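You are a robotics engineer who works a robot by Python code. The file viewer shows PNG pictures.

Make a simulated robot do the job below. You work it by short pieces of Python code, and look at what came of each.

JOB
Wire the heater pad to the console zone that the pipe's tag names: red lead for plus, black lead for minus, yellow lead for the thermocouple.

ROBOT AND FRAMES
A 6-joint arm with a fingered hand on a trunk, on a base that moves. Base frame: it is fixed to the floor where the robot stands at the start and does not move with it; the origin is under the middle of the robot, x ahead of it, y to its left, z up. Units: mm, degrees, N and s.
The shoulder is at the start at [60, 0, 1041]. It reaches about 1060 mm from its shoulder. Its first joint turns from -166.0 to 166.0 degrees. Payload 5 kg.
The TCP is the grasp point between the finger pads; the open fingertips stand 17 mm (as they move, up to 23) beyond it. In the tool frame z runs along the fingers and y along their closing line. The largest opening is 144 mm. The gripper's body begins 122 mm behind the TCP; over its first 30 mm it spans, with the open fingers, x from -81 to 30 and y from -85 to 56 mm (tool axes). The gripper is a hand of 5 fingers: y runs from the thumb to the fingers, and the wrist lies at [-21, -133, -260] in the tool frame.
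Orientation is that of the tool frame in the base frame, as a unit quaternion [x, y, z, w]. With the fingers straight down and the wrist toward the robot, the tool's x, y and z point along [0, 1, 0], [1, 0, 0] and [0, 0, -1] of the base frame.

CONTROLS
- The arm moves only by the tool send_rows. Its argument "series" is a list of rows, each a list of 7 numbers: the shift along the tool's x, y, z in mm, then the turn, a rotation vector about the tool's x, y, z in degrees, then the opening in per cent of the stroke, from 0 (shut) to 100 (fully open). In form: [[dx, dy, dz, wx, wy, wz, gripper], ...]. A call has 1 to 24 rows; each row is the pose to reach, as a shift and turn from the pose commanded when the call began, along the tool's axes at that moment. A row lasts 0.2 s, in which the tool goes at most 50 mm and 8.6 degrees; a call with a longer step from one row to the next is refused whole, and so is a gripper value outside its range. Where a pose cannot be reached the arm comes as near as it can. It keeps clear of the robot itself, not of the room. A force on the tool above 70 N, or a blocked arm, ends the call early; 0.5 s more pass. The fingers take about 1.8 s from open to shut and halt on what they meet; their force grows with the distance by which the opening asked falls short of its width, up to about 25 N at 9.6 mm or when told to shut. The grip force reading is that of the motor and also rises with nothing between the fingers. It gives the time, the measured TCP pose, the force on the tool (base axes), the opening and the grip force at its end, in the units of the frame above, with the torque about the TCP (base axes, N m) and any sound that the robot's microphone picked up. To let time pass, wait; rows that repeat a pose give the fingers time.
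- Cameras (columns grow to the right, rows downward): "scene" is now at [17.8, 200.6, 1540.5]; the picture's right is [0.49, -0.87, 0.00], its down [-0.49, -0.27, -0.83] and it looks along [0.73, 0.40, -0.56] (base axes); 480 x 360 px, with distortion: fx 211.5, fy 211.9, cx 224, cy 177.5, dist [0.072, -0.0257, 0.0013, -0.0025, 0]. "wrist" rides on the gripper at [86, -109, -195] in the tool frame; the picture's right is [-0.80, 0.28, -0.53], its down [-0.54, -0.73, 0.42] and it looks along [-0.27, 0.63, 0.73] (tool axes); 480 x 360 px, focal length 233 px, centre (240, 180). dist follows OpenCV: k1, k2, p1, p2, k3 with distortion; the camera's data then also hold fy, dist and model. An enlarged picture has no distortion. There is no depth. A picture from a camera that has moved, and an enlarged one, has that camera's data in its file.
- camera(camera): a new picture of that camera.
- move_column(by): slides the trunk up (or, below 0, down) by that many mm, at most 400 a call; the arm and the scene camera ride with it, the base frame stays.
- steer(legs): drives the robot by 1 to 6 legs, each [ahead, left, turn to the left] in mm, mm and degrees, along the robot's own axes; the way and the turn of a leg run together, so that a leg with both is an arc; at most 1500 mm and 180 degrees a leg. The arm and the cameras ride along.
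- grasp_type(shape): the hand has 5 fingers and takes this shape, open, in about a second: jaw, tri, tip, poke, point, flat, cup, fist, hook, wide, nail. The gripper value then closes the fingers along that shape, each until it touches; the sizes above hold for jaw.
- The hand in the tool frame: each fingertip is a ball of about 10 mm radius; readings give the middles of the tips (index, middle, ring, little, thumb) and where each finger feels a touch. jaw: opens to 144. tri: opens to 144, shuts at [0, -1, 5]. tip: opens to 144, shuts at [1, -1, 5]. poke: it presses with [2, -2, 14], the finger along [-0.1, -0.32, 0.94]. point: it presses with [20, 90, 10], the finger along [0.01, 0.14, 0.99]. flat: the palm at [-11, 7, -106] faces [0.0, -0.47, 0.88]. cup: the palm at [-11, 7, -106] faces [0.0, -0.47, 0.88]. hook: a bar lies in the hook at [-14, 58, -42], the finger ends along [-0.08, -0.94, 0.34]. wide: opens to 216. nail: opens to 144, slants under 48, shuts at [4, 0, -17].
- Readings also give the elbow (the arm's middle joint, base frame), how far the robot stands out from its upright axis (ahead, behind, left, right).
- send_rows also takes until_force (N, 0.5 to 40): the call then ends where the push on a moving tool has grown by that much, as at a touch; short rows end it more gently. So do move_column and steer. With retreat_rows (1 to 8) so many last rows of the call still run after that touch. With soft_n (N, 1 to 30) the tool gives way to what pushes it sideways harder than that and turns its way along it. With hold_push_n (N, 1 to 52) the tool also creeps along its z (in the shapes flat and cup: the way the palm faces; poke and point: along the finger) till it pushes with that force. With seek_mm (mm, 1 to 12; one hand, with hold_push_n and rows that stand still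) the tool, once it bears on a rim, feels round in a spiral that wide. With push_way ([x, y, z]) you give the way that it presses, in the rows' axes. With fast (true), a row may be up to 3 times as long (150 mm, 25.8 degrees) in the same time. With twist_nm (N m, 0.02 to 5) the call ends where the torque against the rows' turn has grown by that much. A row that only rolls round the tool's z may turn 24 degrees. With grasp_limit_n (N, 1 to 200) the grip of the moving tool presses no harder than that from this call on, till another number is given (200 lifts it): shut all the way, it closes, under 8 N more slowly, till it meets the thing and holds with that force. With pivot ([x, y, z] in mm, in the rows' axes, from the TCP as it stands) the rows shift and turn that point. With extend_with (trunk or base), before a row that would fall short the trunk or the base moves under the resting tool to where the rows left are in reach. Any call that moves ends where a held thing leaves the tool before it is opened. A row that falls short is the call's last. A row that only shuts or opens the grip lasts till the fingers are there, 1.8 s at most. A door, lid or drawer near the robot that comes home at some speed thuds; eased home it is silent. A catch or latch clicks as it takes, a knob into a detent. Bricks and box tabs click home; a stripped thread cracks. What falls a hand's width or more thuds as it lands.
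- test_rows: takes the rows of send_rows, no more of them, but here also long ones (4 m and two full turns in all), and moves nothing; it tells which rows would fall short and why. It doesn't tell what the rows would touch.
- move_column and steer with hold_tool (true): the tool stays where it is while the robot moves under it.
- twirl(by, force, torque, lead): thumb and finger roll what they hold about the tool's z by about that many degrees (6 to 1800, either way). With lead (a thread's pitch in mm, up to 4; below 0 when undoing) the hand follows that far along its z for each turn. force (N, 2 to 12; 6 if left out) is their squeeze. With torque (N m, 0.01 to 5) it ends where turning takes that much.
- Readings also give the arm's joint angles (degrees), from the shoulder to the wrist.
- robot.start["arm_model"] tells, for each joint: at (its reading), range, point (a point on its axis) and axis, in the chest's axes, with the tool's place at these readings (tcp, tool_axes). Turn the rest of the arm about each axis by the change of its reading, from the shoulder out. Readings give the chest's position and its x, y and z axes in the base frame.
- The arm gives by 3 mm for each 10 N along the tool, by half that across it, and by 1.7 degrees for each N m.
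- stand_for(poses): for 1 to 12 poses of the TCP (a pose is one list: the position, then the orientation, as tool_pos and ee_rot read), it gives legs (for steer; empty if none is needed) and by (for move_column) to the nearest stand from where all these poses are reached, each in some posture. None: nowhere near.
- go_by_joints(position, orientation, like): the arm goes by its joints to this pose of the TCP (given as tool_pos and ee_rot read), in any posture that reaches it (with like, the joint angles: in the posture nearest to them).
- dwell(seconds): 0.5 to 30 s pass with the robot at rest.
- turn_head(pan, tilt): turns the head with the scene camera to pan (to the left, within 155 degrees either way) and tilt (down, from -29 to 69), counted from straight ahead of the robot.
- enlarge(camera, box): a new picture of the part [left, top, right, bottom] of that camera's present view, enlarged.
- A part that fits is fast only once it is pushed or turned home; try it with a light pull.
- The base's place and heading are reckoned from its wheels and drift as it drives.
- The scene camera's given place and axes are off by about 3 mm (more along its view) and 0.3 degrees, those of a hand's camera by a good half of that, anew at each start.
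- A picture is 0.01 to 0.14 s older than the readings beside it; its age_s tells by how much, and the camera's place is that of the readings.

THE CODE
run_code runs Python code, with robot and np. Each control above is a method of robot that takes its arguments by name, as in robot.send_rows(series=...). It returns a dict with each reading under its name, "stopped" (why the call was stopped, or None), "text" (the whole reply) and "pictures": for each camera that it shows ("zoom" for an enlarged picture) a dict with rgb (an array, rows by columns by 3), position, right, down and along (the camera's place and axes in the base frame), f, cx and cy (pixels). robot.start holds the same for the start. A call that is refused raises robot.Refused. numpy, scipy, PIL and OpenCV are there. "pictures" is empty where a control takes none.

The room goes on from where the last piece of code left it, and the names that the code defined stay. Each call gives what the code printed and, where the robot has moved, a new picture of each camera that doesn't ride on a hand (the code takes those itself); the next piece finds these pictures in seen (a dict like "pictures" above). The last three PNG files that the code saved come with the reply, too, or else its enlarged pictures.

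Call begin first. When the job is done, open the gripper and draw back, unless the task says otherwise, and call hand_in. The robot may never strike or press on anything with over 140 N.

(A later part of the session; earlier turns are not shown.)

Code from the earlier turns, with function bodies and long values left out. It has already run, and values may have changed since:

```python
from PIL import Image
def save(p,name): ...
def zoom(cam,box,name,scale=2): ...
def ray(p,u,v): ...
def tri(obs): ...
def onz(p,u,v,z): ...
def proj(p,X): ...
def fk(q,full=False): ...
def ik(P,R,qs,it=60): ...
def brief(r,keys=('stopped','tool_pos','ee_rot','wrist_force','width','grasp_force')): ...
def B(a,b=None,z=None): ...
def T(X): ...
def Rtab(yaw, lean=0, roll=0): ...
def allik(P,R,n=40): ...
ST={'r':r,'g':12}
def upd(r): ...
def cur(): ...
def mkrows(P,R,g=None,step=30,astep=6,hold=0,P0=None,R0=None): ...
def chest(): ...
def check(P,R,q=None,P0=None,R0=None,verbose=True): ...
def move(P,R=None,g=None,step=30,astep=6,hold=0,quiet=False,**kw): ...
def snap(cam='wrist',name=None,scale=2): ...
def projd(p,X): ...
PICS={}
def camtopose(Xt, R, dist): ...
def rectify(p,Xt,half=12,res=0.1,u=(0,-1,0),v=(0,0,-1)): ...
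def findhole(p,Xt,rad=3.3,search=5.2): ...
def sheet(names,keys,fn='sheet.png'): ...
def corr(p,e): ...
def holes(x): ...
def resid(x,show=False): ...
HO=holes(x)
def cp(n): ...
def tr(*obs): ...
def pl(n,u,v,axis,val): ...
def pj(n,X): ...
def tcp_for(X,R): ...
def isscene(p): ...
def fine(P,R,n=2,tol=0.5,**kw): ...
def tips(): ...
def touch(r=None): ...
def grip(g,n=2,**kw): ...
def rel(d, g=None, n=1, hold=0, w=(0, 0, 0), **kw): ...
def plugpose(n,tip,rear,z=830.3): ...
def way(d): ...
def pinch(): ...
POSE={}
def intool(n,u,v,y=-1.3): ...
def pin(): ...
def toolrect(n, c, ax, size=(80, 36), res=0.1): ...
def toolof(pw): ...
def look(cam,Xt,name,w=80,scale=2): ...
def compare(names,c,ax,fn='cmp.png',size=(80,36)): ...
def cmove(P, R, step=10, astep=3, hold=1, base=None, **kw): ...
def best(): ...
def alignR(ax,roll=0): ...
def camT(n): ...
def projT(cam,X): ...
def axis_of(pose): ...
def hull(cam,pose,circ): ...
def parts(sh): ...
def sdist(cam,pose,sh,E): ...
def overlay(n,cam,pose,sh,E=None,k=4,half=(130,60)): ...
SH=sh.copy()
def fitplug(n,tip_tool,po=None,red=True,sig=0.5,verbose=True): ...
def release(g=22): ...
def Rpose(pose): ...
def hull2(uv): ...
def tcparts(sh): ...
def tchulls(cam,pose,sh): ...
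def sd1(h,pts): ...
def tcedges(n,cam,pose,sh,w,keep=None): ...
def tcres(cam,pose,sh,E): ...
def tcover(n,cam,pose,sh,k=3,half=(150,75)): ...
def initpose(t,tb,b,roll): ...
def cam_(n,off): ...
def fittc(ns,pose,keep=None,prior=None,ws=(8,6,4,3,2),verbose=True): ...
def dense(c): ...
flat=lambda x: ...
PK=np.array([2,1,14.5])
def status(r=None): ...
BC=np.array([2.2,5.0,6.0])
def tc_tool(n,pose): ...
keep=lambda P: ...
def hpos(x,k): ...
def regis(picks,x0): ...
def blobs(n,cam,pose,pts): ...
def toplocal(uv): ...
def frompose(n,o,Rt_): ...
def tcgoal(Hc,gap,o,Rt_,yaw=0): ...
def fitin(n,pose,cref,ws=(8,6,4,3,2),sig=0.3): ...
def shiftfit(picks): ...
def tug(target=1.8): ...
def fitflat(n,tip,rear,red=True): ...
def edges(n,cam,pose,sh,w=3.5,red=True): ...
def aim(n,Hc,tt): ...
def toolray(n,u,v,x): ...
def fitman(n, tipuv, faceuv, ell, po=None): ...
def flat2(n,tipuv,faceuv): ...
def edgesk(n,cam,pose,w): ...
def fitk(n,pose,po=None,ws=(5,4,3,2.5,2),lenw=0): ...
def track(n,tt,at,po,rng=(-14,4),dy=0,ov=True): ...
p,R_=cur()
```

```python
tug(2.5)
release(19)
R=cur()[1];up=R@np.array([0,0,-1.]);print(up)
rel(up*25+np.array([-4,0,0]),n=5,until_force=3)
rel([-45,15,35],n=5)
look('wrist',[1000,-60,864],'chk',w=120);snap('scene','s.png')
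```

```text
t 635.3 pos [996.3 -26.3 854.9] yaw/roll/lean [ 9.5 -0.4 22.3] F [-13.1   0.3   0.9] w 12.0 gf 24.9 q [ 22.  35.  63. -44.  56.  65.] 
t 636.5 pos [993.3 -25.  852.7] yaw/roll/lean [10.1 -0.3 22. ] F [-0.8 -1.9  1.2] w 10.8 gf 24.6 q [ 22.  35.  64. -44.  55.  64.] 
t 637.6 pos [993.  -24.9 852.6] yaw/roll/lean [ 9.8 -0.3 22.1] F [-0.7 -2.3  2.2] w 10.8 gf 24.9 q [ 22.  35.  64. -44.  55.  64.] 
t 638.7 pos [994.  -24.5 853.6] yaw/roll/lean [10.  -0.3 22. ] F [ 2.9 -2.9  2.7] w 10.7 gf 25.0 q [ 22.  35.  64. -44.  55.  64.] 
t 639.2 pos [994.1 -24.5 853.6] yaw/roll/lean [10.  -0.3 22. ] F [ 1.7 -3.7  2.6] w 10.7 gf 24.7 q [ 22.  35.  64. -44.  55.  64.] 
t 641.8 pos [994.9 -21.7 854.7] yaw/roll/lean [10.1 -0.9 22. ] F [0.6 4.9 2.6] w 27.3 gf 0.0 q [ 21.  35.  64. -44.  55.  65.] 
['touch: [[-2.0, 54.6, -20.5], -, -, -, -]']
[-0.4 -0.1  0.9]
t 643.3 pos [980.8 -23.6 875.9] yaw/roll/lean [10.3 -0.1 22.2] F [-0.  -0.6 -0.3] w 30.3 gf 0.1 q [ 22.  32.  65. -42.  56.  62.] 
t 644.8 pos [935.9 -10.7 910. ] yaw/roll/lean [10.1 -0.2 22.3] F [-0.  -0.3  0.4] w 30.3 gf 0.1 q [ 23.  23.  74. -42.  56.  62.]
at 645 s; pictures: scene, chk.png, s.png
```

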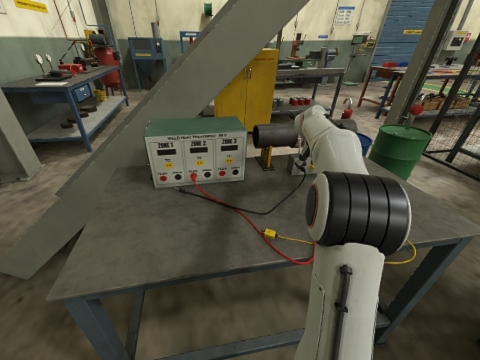

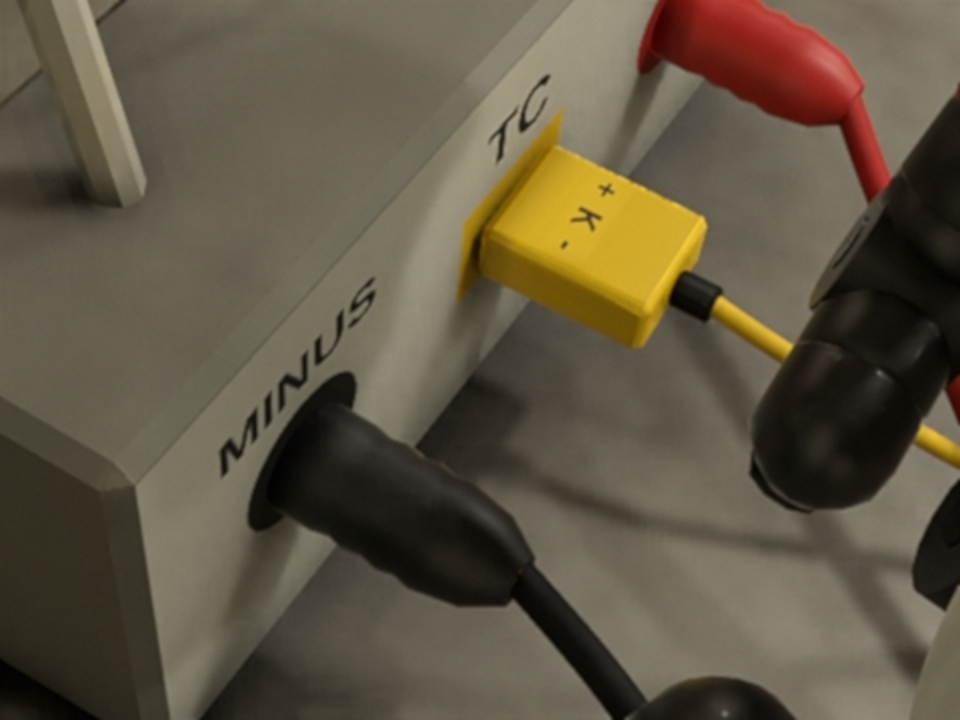

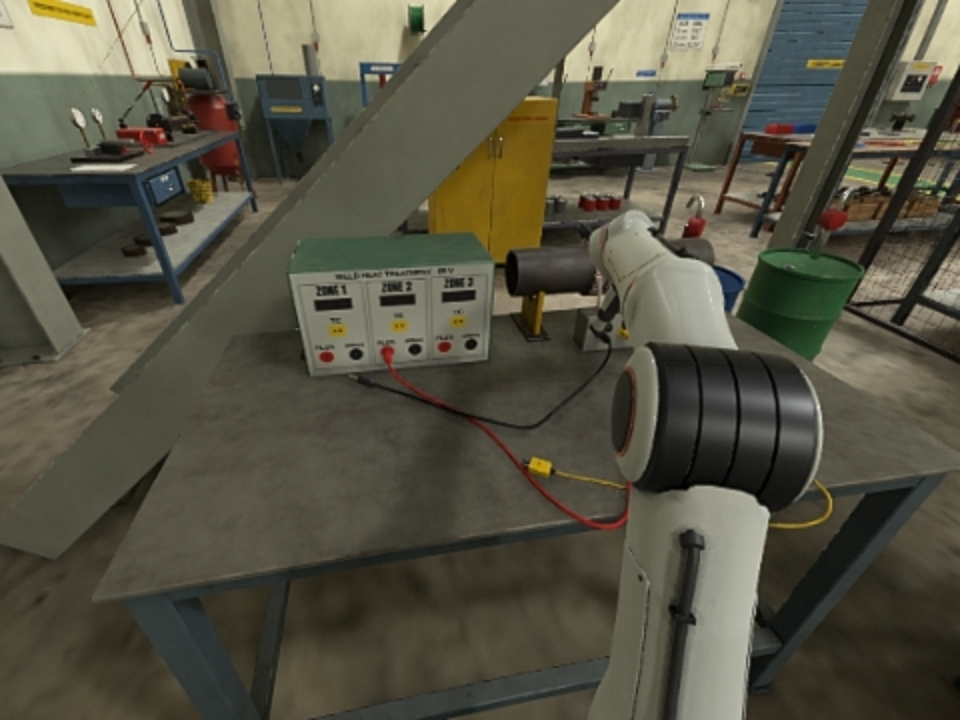

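```python
R=Rtab(20,25);check([880,250,930],R);move([880,250,930],R,g=21,step=25)
R=Rtab(45,25);check([870,490,900],R);move([870,490,900],R,step=25)
PICS['w']=snap('wrist','w.png');POSE['w']=toolof(PICS['w'])
look('wrist',[950,490,830],'k2',w=160)
```

```text
path ok True end q [ -0.8   1.5  99.2 -52.3  58.4  80.3] max step 1.9
t 647.8 pos [879.3 250.7 930.2] yaw/roll/lean [20.2  0.  25.1] F [0.3 0.1 0.1] w 29.8 gf 0.1 q [ -0.   1. 100. -52.  58.  80.] 
path ok True end q [-21.2   2.3 102.4 -50.   51.4  80.6] max step 1.1
t 650.4 pos [870.9 488.5 899.7] yaw/roll/lean [44.8  0.  24.6] F [-1.   0.1 -0.6] w 29.9 gf 0.1 q [-21.   3. 102. -50.  52.  80.]
at 650 s; pictures: scene, w.png, k2.png
```

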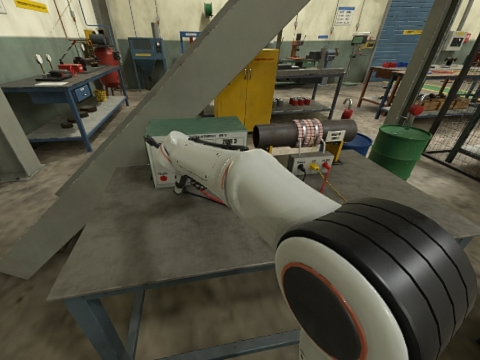

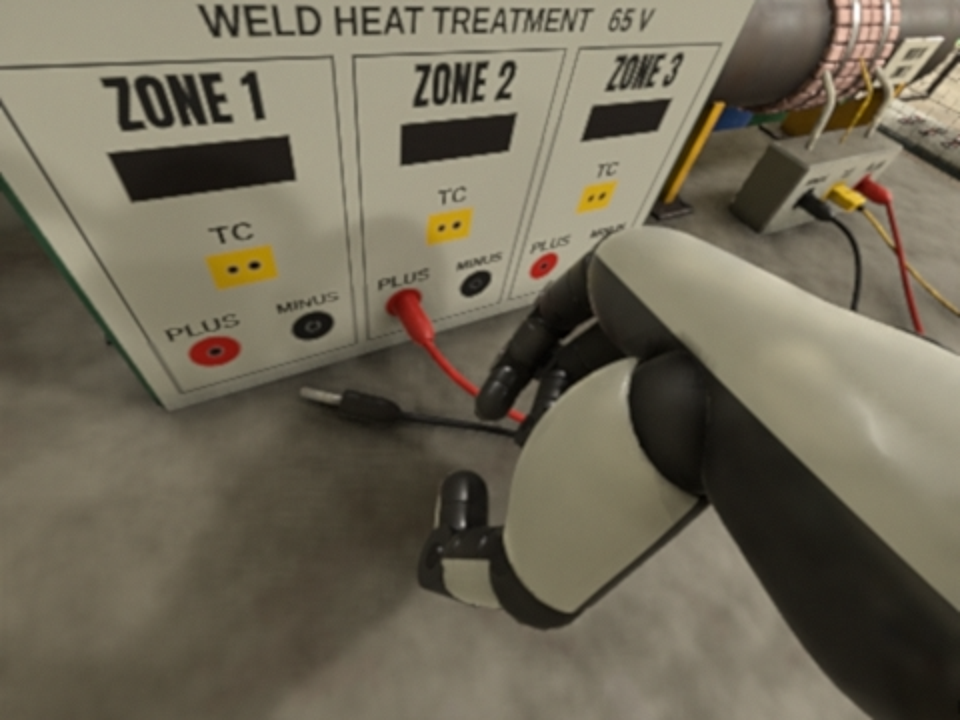

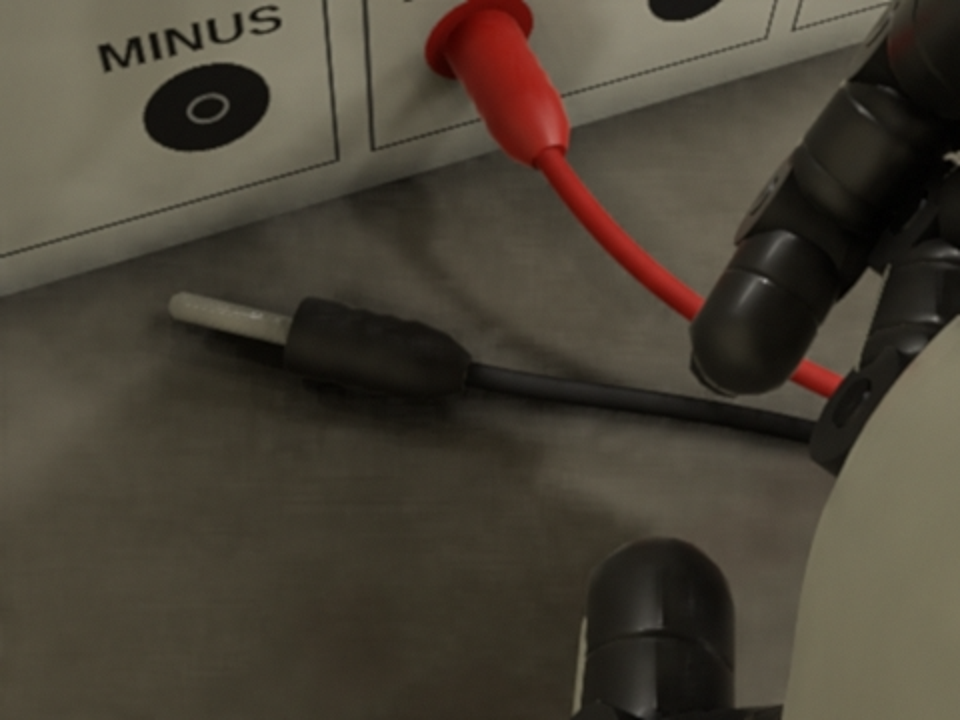

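```python
tp,e,yw=plugpose('k2',(170,304),(470,372),830);print('pinch',tp-47.5*e)
for uv in [(520,383),(600,395),(700,410),(800,430)]:print('black',pl('k2',*uv,2,824))
for uv in [(550,160),(600,225),(660,287),(700,315),(820,382)]:print('red',[pl('k2',*uv,2,z).round(0) for z in (864,850,835)])
print(ST['r']['fingertips'])
print(pj('s1',[1012,462,864]))
for uv in [(365,210),(400,275),(450,322),(520,365),(600,405),(700,450),(800,510),(900,610)]:print('red s1',[pl('s1',*uv,2,z).round(0) for z in (845,824)]) if 's1' in PICS and False else None
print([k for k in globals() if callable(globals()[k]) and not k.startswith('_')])
```

```text
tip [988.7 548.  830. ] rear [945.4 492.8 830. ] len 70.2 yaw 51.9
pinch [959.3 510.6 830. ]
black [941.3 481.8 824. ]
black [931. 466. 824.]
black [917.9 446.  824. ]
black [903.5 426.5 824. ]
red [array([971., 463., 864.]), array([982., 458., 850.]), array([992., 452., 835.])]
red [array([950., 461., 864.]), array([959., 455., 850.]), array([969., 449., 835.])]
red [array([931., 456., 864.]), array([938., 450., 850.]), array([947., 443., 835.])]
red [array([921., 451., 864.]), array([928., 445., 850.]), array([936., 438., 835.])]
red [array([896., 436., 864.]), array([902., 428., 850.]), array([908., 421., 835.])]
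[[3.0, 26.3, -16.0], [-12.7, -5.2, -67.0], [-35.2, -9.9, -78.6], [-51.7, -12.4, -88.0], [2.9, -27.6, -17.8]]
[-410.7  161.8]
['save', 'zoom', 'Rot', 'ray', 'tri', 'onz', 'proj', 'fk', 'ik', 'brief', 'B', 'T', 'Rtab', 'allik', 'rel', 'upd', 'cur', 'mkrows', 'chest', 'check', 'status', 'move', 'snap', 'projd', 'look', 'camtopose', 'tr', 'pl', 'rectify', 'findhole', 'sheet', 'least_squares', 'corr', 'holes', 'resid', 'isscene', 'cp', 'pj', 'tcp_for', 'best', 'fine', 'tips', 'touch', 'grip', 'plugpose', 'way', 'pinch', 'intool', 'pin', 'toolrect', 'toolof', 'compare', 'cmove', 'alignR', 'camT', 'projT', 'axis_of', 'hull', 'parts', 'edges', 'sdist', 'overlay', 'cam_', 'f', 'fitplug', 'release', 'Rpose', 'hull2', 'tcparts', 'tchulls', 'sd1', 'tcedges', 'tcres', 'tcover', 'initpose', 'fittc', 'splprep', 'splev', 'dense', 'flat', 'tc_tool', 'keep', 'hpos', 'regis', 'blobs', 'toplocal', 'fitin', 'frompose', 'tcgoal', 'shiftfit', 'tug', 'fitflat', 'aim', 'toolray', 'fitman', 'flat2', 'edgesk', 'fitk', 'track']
at 650 s; pictures: none, as the robot has not moved
```

```python
print(BC,PK)
R=Rtab(15,20,-18)
for X in [(985,509,890),(985,509,832),(900,553,832)]:
    print(check(np.array(X)-R@BC,R)[0], np.array(X)-R@BC+R@np.array([86,-109,-195.]))
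rel([-10,0,25],n=2)
upd(robot.grasp_type(shape='poke'));print(ST['r']['fingertips'],ST['r']['opening'] if 'opening' in ST['r'] else ST['r'].keys());status()
print(ST['r']['text'])
```

```text
[2.2 5.  6. ] [ 2.   1.  14.5]
path ok True end q [-31.8  39.5  57.5 -90.2 102.   85.8] max step 3.7
True [ 949.2  681.2 1061.7]
path ok True end q [-31.8  40.7  63.8 -88.8  96.9  94.4] max step 3.3
True [ 949.2  681.2 1003.7]
path ok True end q [-39.4  32.6  76.7 -89.8 101.8 100.2] max step 3.4
True [ 864.2  725.2 1003.7]
t 651.2 pos [859.7 488.9 924.4] yaw/roll/lean [44.8  0.1 24.7] F [-0.7 -0.1  0.8] w 29.9 gf 0.2 q [-22.   0. 101. -49.  55.  77.] 
[[3.7, 8.3, 7.1], [-12.9, -5.0, -64.7], [-34.4, -10.7, -74.4], [-55.0, -13.1, -79.3], [13.3, -0.6, -54.0]] dict_keys(['stopped', 'text', 'time_s', 'tool_pos', 'ee_rot', 'wrist_force', 'torque', 'width', 'grasp_force', 'shape', 'fingertips', 'joint angles', 'elbow', 'trunk travel left (down, up)', 'robot x, y, heading', 'stands out', 'chest position', 'chest axes', 'head pan, tilt', 'pictures'])
t 652.8 pos [859.5 488.9 924.4] yaw/roll/lean [44.8  0.2 24.6] F [-0.9 -0.  -1. ] w 0.1 gf 0.1 q [-21.   0. 101. -49.  55.  77.] 
time_s: 652.8
tool_pos: [644.4, 750.0, 924.4]
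ee_rot: [0.827, 0.521, 0.179, -0.115]
wrist_force: [-0.8, -0.3, -1.0]
torque: [0.01, -0.01, 0.02]
width: 0.1
grasp_force: 0.1
shape: poke
fingertips: [[3.7, 8.3, 7.1], [-12.9, -5.0, -64.7], [-34.4, -10.7, -74.4], [-55.0, -13.1, -79.3], [13.3, -0.6, -54.0]]
joint angles: [-21.4, 0.5, 0.0, 100.7, -49.2, 55.4, 76.8]
elbow: [161.9, 421.4, 1195.7]
trunk travel left (down, up): [-251.0, 339.0]
robot x, y, heading: [73.5, 372.6, 19.6]
stands out: [697.0, 319.0, 319.0, 319.0]
chest position: [72.7, 375.6, 840.9]
chest axes: [[0.9419, 0.336, -0.0007], [-0.336, 0.9419, -0.0008], [0.0004, 0.001, 1.0]]
head pan, tilt: [-10.0, 32.0]
at 653 s; pictures: scene
```

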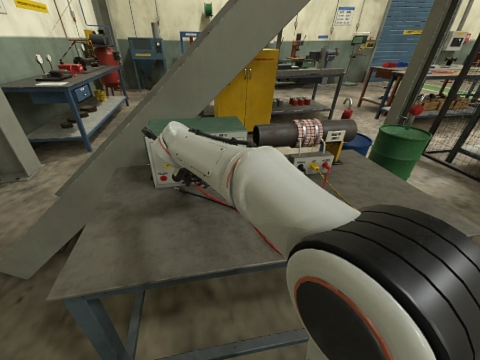

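```python
grip(0,2);BC=np.array(ST['r']['fingertips'][0]);print(BC)
R=Rtab(15,20,-18);X=np.array([982,505,832.])
P=X+[-40,15,70]-R@BC;check(P,R);move(P,R,step=15)
cmove(X+[0,0,25]-R@BC,R,step=6,until_force=2.5)
PICS['w']=snap('wrist','w.png');POSE['w']=toolof(PICS['w']);p,Rr=POSE['w'];print(p+Rr@BC)
look('wrist',[970,500,840],'k2',w=140)
```

```text
t 653.5 pos [860.  488.6 924.5] yaw/roll/lean [44.8  0.2 24.6] F [-0.1 -0.1 -0.1] w 0.1 gf 0.1 q [-21.   0. 101. -49.  55.  77.] 
[2.8, 0.7, 4.4] [9.0, -5.0, -58.8]
[]
[2.8 0.7 4.4]
path ok True end q [-34.3  32.8  66.5 -90.7 103.2  88.4] max step 3.0
t 656.0 pos [936.7 521.1 906.7] yaw/roll/lean [ 15.1 -17.9  20.4] F [-0.2 -0.2 -0.2] w 0.1 gf 0.1 q [-34.  32.  67. -90. 102.  89.] 
t 658.9 pos [977.1 505.1 860.9] yaw/roll/lean [ 15.1 -18.   20.2] F [-0.2 -0.   0. ] w 0.1 gf 0.1 q [-31.  38.  64. -89.  97.  92.] 
[981.4 503.7 858.1]
at 659 s; pictures: scene, w.png, k2.png
```

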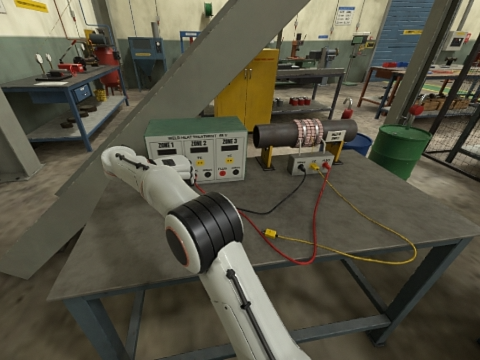

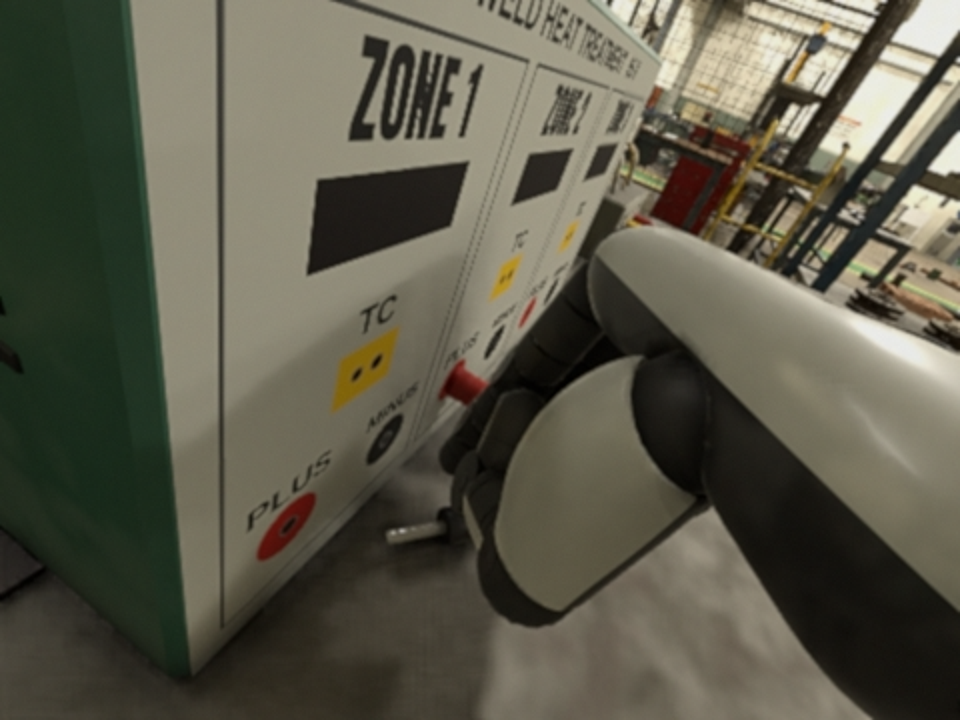

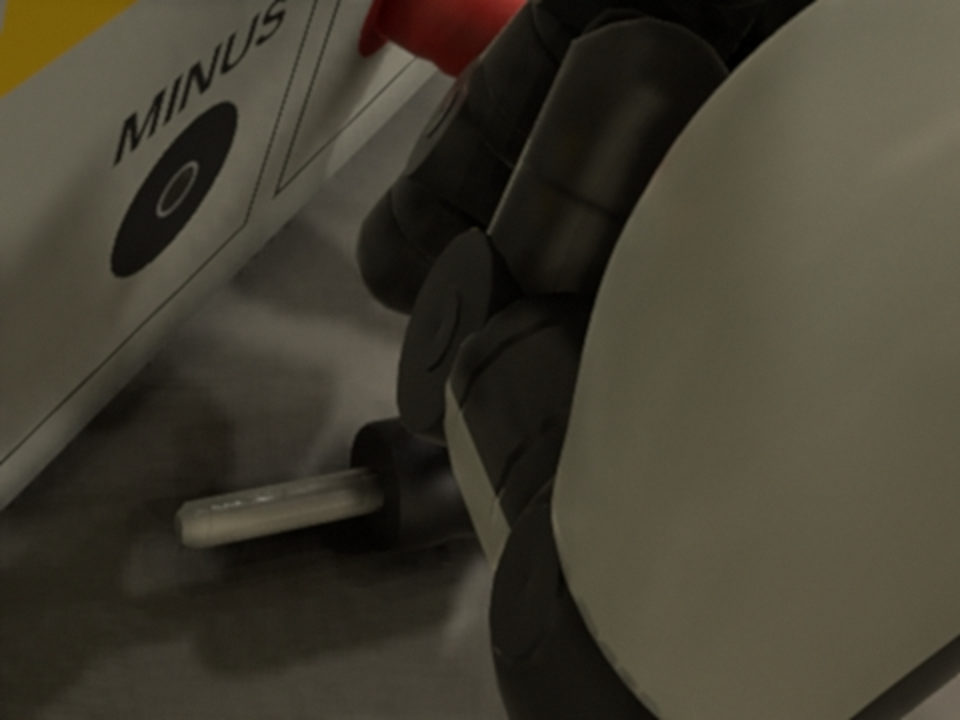

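```python
r=rel([-2,-2,-25.5],n=10,until_force=2.5);touch();p,R=cur();print(p+R@BC)
if not r['stopped']:
    r=rel([-38,20,0],n=10,until_force=4);touch()
    PICS['w']=snap('wrist','w.png');POSE['w']=toolof(PICS['w']);p,Rr=POSE['w'];print(p+Rr@BC)
    look('wrist',[935,535,830],'k2',w=140)
```

```text
t 661.3 pos [974.4 503.6 834.3] yaw/roll/lean [ 15.2 -18.   20.3] F [ 0.5 -0.3 -0.4] w 0.1 gf 0.0 q [-31.  38.  67. -88.  95.  96.] 
[]
[978.8 503.1 831.5]
t 663.7 pos [935.7 524.8 834.9] yaw/roll/lean [ 15.2 -18.   20.3] F [ 0.3  0.8 -0.3] w 0.1 gf 0.0 q [-35.  34.  74. -89.  97.  99.] 
[]
[940.  522.1 831.9]
at 664 s; pictures: scene, w.png, k2.png
```

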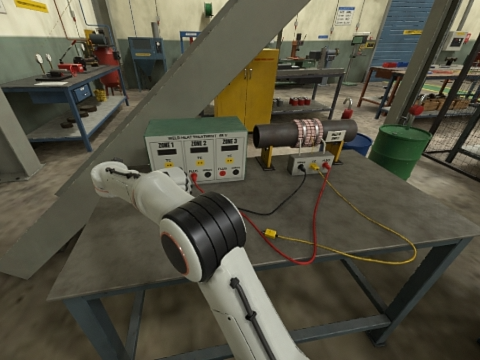

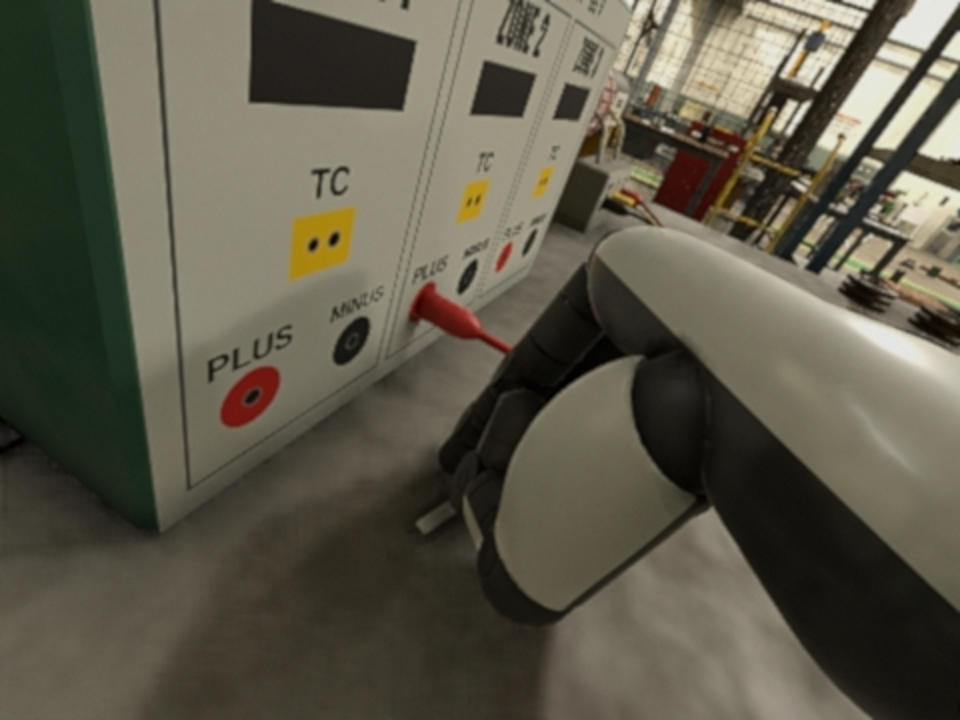

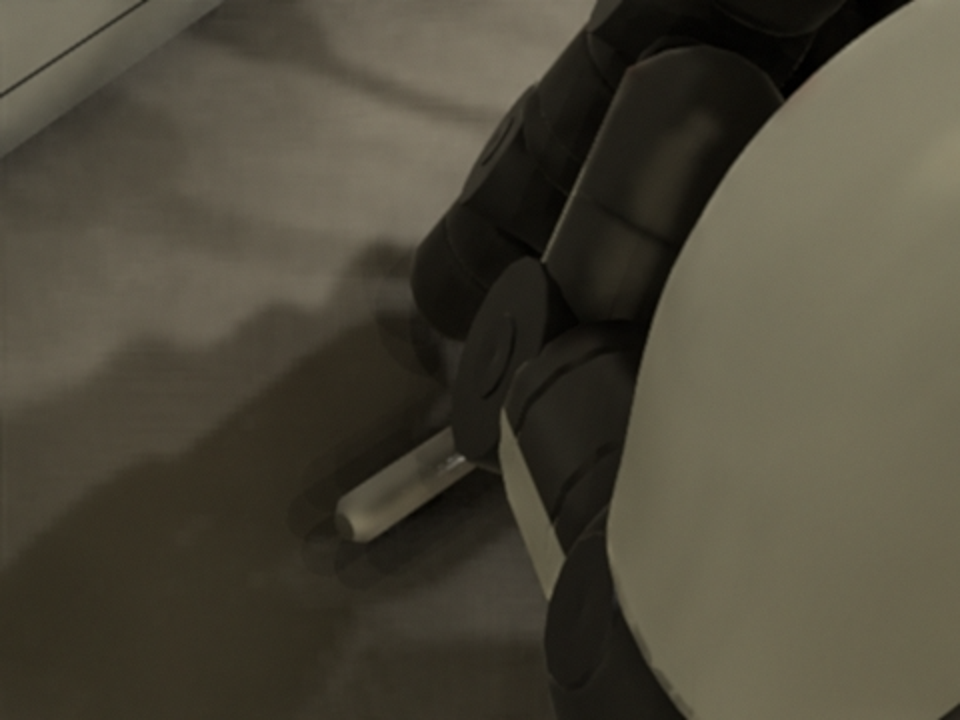

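```python
t_=pl('k2',346,527,2,830);m_=pl('k2',465,447,2,830);e=(t_-m_)/np.linalg.norm(t_-m_);print(t_,m_,np.degrees(np.arctan2(e[1],e[0])),'pinch',t_-47.5*e)
```

```text
[933.4 569.5 830. ] [927.4 549.2 830. ] 73.50485030018312 pinch [920.  523.9 830. ]
at 664 s; pictures: none, as the robot has not moved
```

```python
r=rel([-42,11,0],n=10,until_force=4);touch()
rel([8,-3,0],n=2)
rel([0,0,60],n=4)
R=Rtab(55,25);P=np.array([835,490,905.]);check(P,R);move(P,R,step=15)
upd(robot.grasp_type(shape='nail'));grip(21,2)
PICS['w']=snap('wrist','w.png');POSE['w']=toolof(PICS['w'])
look('wrist',[880,545,830],'k2',w=120)
```

```text
t 666.1 pos [894.9 535.3 835.3] yaw/roll/lean [ 15.2 -18.   20.3] F [ 0.1 -0.6  0.8] w 0.1 gf 0.2 q [-38.  30.  81. -89.  99. 102.] 
[]
t 666.8 pos [902.1 531.1 835.9] yaw/roll/lean [ 15.2 -17.9  19.9] F [0.5 0.5 0.4] w 0.1 gf 0.0 q [-37.  31.  80. -89.  98. 101.] 
t 668.1 pos [903.4 532.  897.1] yaw/roll/lean [ 15.1 -17.9  20. ] F [0.2 0.8 0. ] w 0.1 gf 0.1 q [-37.  29.  74. -91. 104.  93.] 
path ok True end q [-18.7  -4.4 108.9 -39.   43.9  66.9] max step 4.6
t 670.2 pos [833.6 489.  905.2] yaw/roll/lean [54.7 -0.1 25. ] F [0.  0.3 1.1] w 0.1 gf 0.0 q [-19.  -5. 109. -39.  44.  67.] 
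t 673.9 pos [834.7 489.3 903.7] yaw/roll/lean [54.7 -0.1 24.8] F [-0.  -0.1 -0.1] w 29.5 gf 0.1 q [-19.  -4. 109. -40.  44.  67.] 
[2.8, 25.2, -15.6] [3.7, -26.4, -18.5]
[]
at 674 s; pictures: scene, w.png, k2.png
```

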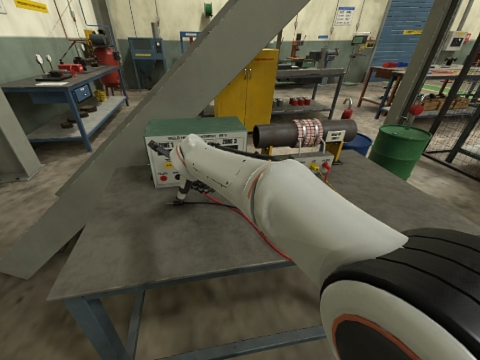

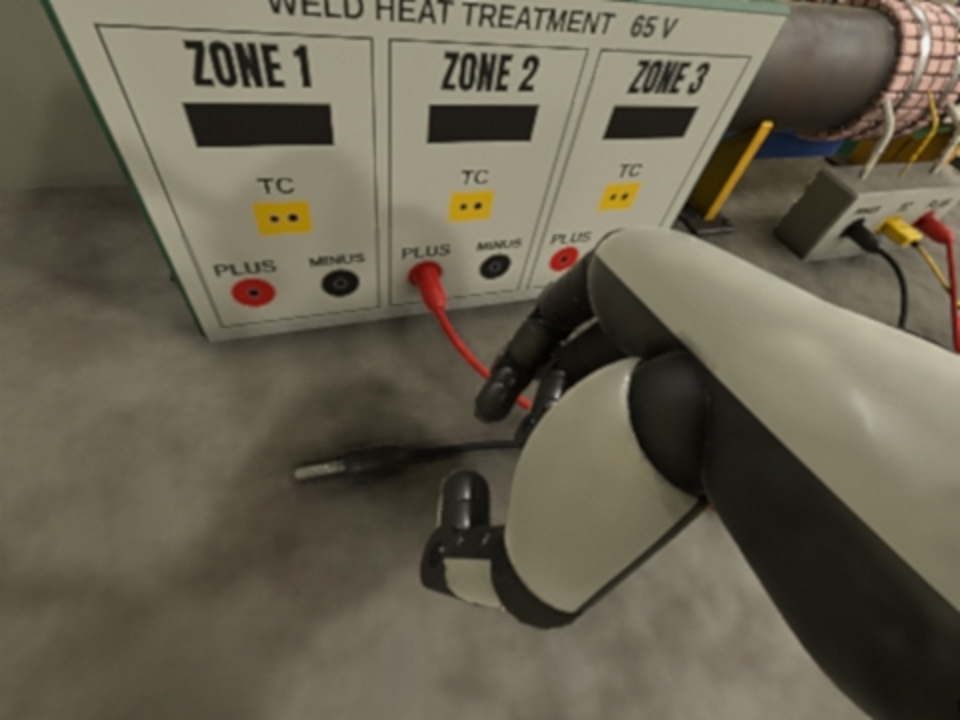

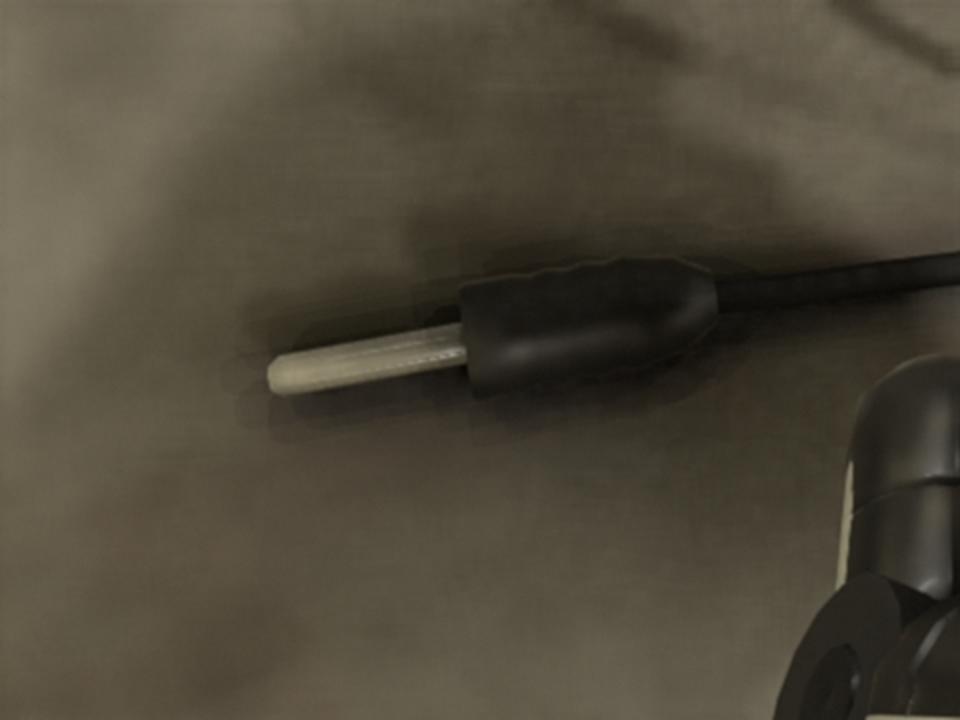

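```python
tp,e,yw=plugpose('k2',(269,377),(717,297),830);X=tp-47*e;print('pinch',X)
PO=np.array([3.3,-1,-16.])
for dy,ln in [(-3,25),(-8,25),(-3,20)]:
    R=Rtab(yw+dy,ln);P=tcp_for(X,R);check(P,R)
    rows=mkrows(P,R,None,30,6,0);print(robot.test_rows(series=rows)['text'])
```

```text
tip [882.9 575.  830. ] rear [879.  505.1 830. ] len 70.1 yaw 86.8
pinch [880.3 528.1 830. ]
path ok True end q [-10.8  10.5 105.   15.2  26.7   1.6] max step 4.3
every row is in reach
fingertips at the last pose, as now bent (base frame): [[675.0, 801.0, 830.0], [654.0, 760.0, 870.0], [655.0, 733.0, 871.0], [659.0, 715.0, 872.0], [625.0, 788.0, 832.0]]
path ok True end q [-12.5   9.5 106.2   4.5  24.5  17.5] max step 3.7
every row is in reach
fingertips at the last pose, as now bent (base frame): [[675.0, 799.0, 830.0], [651.0, 759.0, 870.0], [650.0, 733.0, 871.0], [652.0, 715.0, 872.0], [625.0, 790.0, 832.0]]
path ok True end q [-12.9  10.8 103.1   1.   29.   12.2] max step 3.4
every row is in reach
fingertips at the last pose, as now bent (base frame): [[675.0, 801.0, 830.0], [653.0, 763.0, 873.0], [654.0, 737.0, 876.0], [658.0, 719.0, 879.0], [625.0, 788.0, 832.0]]
at 674 s; pictures: scene
```

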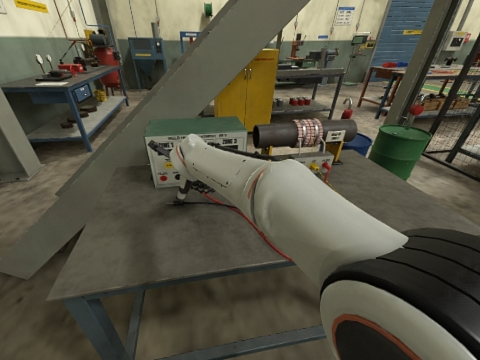

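```python
R=Rtab(yw-2,25)
move(tcp_for(X+[0,0,40],R),R,step=12,astep=4)
cmove(tcp_for(X+[0,0,16],R),R,step=5,until_force=2.5)
look('wrist',X+15*e,'k2b',w=110)
p,Rr=POSE['k2b'];print('pinch',p+Rr@PO,pin())
print(pj('k2b',tp),pj('k2b',tp-28.9*e))
```

```text
t 676.0 pos [880.7 531.8 855. ] yaw/roll/lean [84.8  0.3 24.7] F [-0.3  0.4  0.2] w 29.5 gf 0.0 q [-10.   8. 101.  11.  34.   2.] 
t 677.5 pos [882.3 533.4 830. ] yaw/roll/lean [84.7 -0.2 25.3] F [ 0.1  0.4 -0.5] w 29.5 gf 0.0 q [-10.   9. 104.  16.  29.  -0.] 
pinch [879.6 528.4 845.1] [880.8 529.7 845.9]
[203.2 267.3] [442.  339.7]
at 678 s; pictures: scene, k2b.png
```

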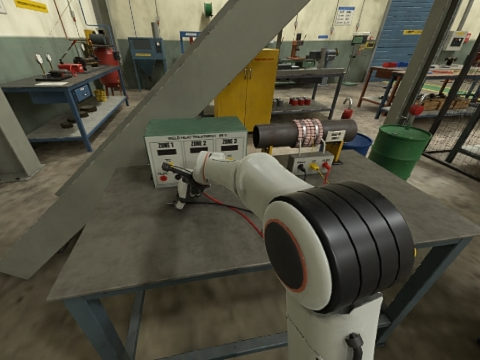

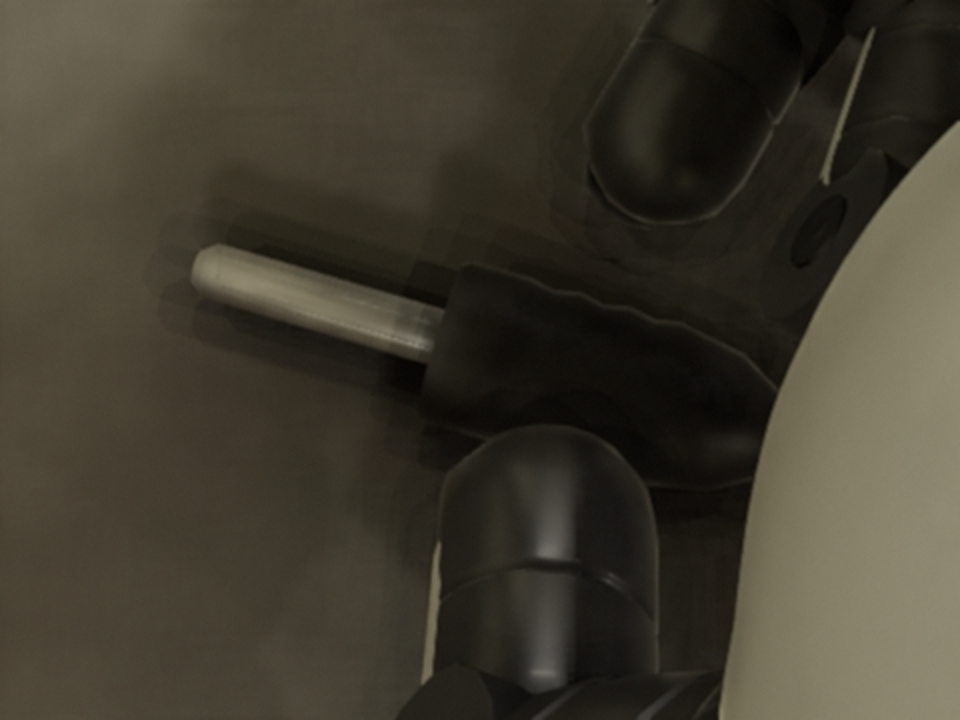

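```python
r=rel([0.3,0.5,-20],n=13,until_force=2.5);print(pin());touch()
grip(0,3,grasp_limit_n=5,hold_push_n=3,push_way=way([0,0,-1]))
grip(0,2,grasp_limit_n=11)
grip(0,3,grasp_limit_n=20)
p,R=cur();look('wrist',p+R@np.array([26,0,-8]),'g1',w=90)
```

```text
t 680.4 pos [881.  534.8 816.2] yaw/roll/lean [84.5 -0.2 25.3] F [-0.4  0.3  0.2] w 29.5 gf 0.2 q [-10.  10. 105.  18.  27.  -1.] STOP:stopped in row 12: the force on the tool changed by as much as was asked; the commanded pose now lies on the row's line, as far along as the tool got
[879.6 531.1 832.1]
['touch: [-, -, -, -, [-2.6, -18.3, -7.3]]']
t 682.6 pos [881.9 534.5 815.6] yaw/roll/lean [84.5 -0.2 25.3] F [-0.2 -0.   3.5] w 14.1 gf 4.9 q [-11.  10. 105.  18.  27.  -1.] 
[4.6, 16.2, -16.2] [3.0, -19.4, -18.4]
['touch: [[2.9, 8.5, -15.9], -, -, -, [1.3, -13.4, -15.4]]']
t 683.4 pos [881.6 534.4 815.9] yaw/roll/lean [84.5 -0.1 25.3] F [-0.5  0.7  3.1] w 12.8 gf 10.5 q [-11.  10. 105.  18.  27.  -1.] 
[4.6, 16.2, -16.2] [3.3, -18.9, -18.1]
['touch: [[4.3, 8.6, -16.3], -, -, -, [2.2, -12.3, -15.8]]']
t 684.1 pos [881.5 534.2 815.5] yaw/roll/lean [84.5 -0.1 25.3] F [-0.9  0.2  2.8] w 12.7 gf 19.9 q [-11.  10. 105.  18.  27.  -1.] 
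[5.2, 16.6, -15.7] [3.0, -18.2, -18.3]
['touch: [[5.1, 9.1, -16.8], -, -, -, [2.7, -10.0, -17.6]]']
at 684 s; pictures: scene, g1.png
```

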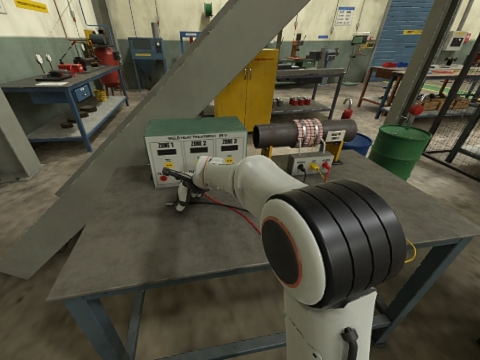

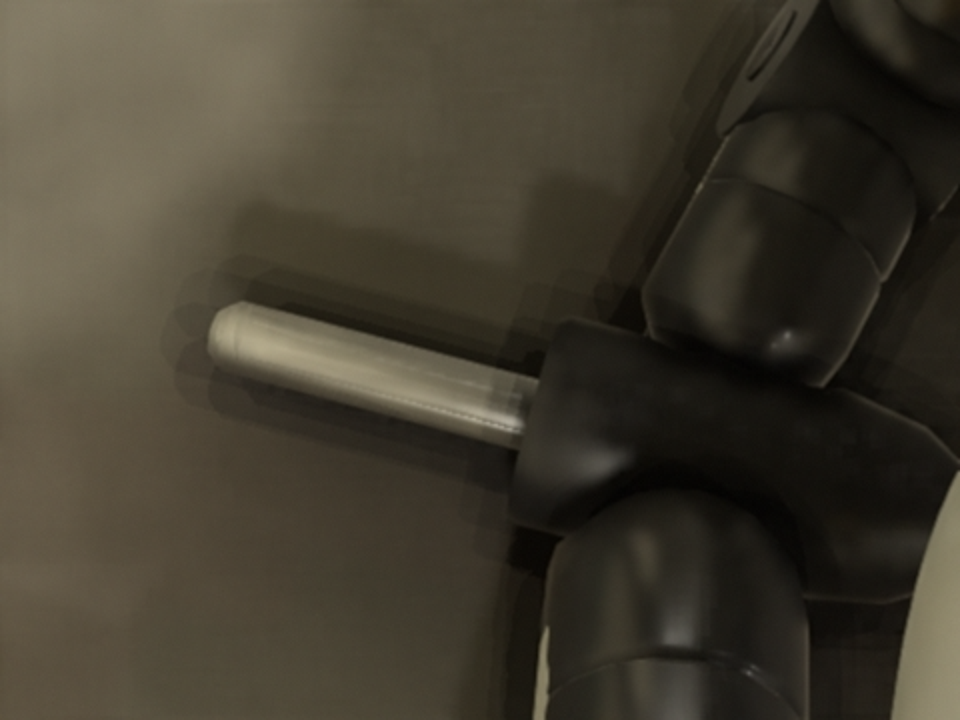

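```python
PO=np.array([3.3,-1.5,-16.])
pose=flat2('g1',(210,336),(533,415))
p,R=POSE['g1'];tt=R.T@(pose[:3]-p);at=R.T@axis_of(pose);L=(tt-np.array([3.3,0,-16]))@at;po_=tt-L*at;print(tt,at,L,po_)
G1=(tt.copy(),at.copy(),po_.copy())
R1=Rtab(45,25);P1=tcp_for([895,500,868],R1);ok,q=check(P1,R1)
R2=Rtab(5,25,8);P2=tcp_for([915,405,876],R2);ok2,q=check(P2,R2,q,P1,R1)
Hc=HO['cm'].copy();R3=alignR(at,22);P3=Hc-[16,0,0]-R3@tt;ok3,q=check(P3,R3,q,P2,R2)
if ok and ok2 and ok3:
    rel([0,-2,14],n=2)
    move(P1,R1,step=20,astep=7)
    move(P2,R2,step=20,astep=7);touch()
    cmove(P3,R3,step=8,astep=4);touch()
    p,R_=cur();look('wrist',p+R_@np.array([40,-4,0]),'g2',w=90)
    snap('wrist','w.png')
```

```text
tip [880.  576.5 830. ] len 29.6 yaw 90.3 pinch [880.2 529.  830. ]
[45.6 -5.4  3.8] [ 0.9 -0.1  0.4] 46.98744456885551 [  3.3  -0.7 -16.1]
path ok True end q [-21.3   9.  101.3 -52.5  46.3  87.4] max step 6.6
path ok True end q [-17.8  17.9  86.3 -59.7  77.8 103.7] max step 1.6
path ok True end q [-12.7  25.3  74.4 -46.8  82.1 102.8] max step 0.7
t 685.1 pos [881.3 533.1 827.6] yaw/roll/lean [84.5 -0.2 25.3] F [-0.7  0.5 -0.4] w 12.1 gf 8.9 q [-10.  10. 104.  16.  29.  -1.] 
t 686.8 pos [900.2 501.3 850.4] yaw/roll/lean [45.4  0.4 25.3] F [-0.1 -0.6 -0.4] w 12.0 gf 8.7 q [-21.   9. 102. -51.  45.  87.] 
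t 688.5 pos [917.  404.6 861.2] yaw/roll/lean [ 4.7  7.7 24.7] F [ 0.3  0.1 -0.5] w 11.6 gf 8.7 q [-18.  18.  87. -60.  78. 103.] 
['touch: [[3.9, 8.9, -16.2], -, -, -, [3.0, -10.7, -17.7]]']
t 690.1 pos [956.1 408.3 850.7] yaw/roll/lean [-5.7 21.9 23.4] F [ 0.2 -1.2  0. ] w 11.8 gf 9.0 q [-13.  25.  75. -47.  82. 103.] 
['touch: [[4.3, 8.3, -16.0], -, -, -, [3.5, -9.4, -17.4]]']
at 690 s; pictures: scene, o.png, g2.png, w.png
```

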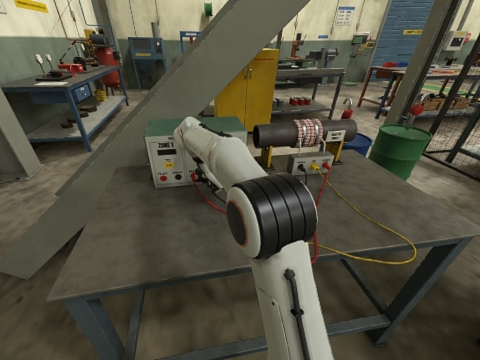

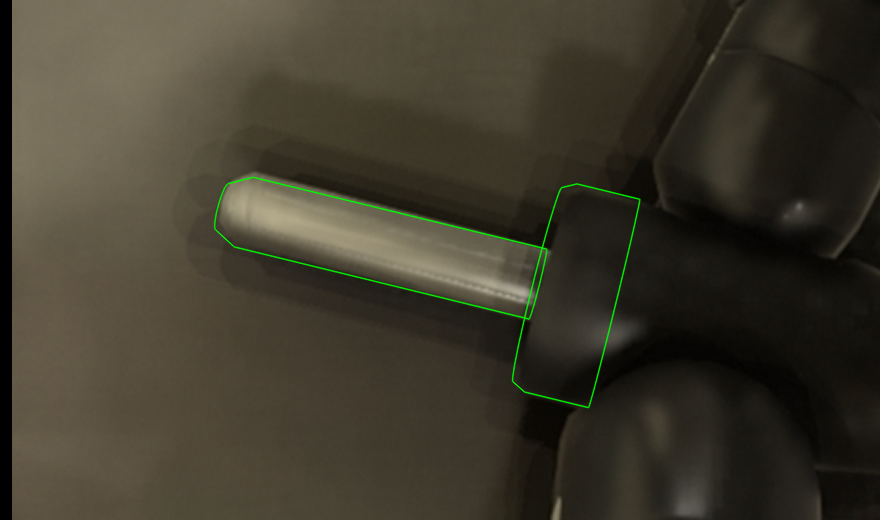

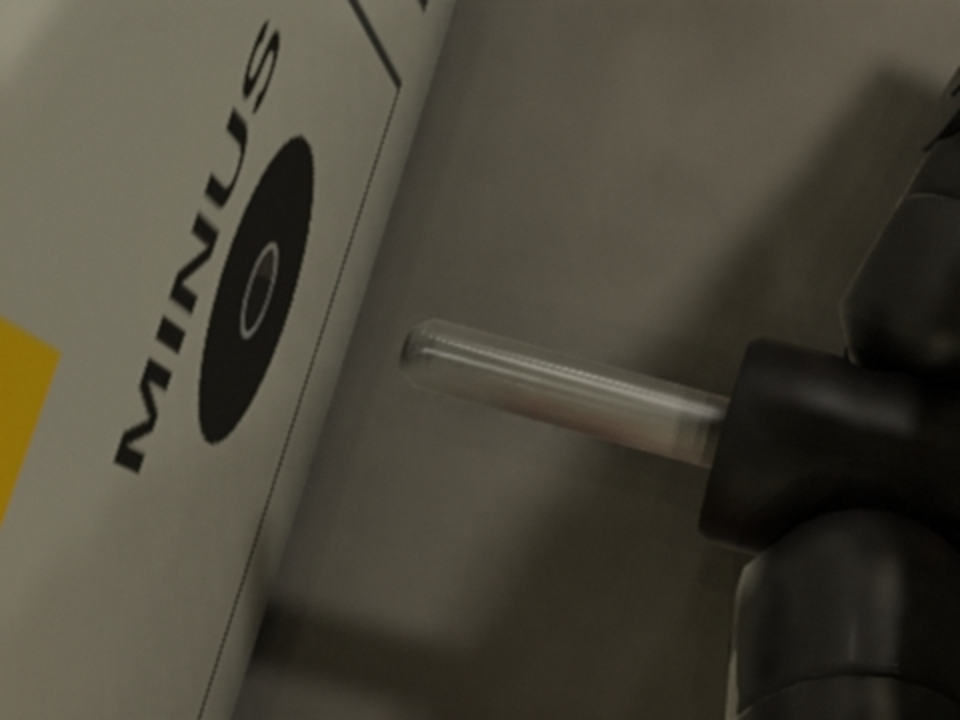

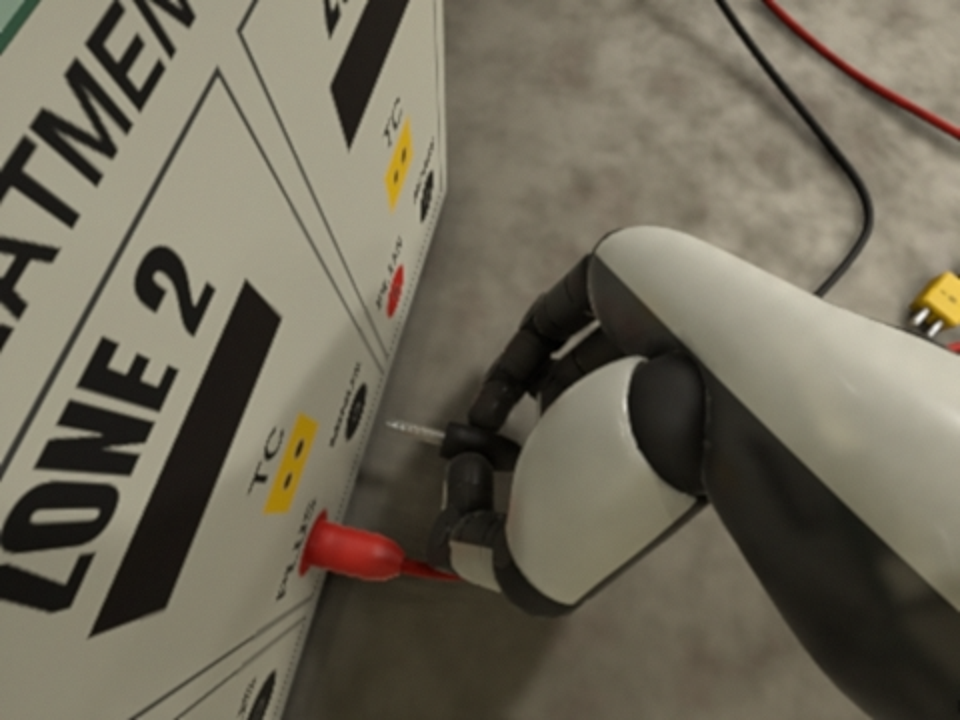

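```python
x,tt0,at0=fitman('g2',(402,345),(722,437),-0.02,po=G1[2])
ps,t1,a1=track('g2',*G1,(-8,4))
pose,tt2,at2=fitk('g2',x,po=G1[2],ws=(3,2.5,2,2))
hz=findhole(cp('g2'),Hc)[3];cam=camT('g2');d=hz-cam[0];hole=cam[0]+d*(864.2-cam[0][2])/d[2];print('hole',hz,hole,'ray',d/np.linalg.norm(d)*10,cur()[0]-POSE['g2'][0])
Image.fromarray((255*(np.vstack([overlay('g2',camT('g2'),q,SH,k=3,half=(150,50)) for q in (x,ps,pose)])/255.)**0.7).astype('u1')).save('o.png')
```

```text
man [997.2 403.4 868.2  -1.6   3.1] tool [45.8 -6.2  1.8] yaw -4.8 pitch 22.0 [ 2.3  0.7 -2.4 -0.7  1.7 -0.7]
g2 dpitch,dlen,off [ 2.1 -1.2  0.5] score 10.2 tip [996.6 404.4 864.5] yaw,pitch [ 1.1 -1.5] tool [43.6 -5.7  5. ]
g2 tip [997.1 403.3 867.6] yaw,pitch [-1.3  2.4] | tool tip [45.5 -5.9  2.2] yaw -4.9 pitch 22.7 len 46.3 off [ 0.3  1.2 -0.6] mad 0.36 [247, 102]
hole [1012.5  401.1  862.1] [1012.   401.4  864.2] ray [ 2.4 -1.2 -9.6] [1.4 0.4 0.1]
at 690 s; pictures: o.png
```

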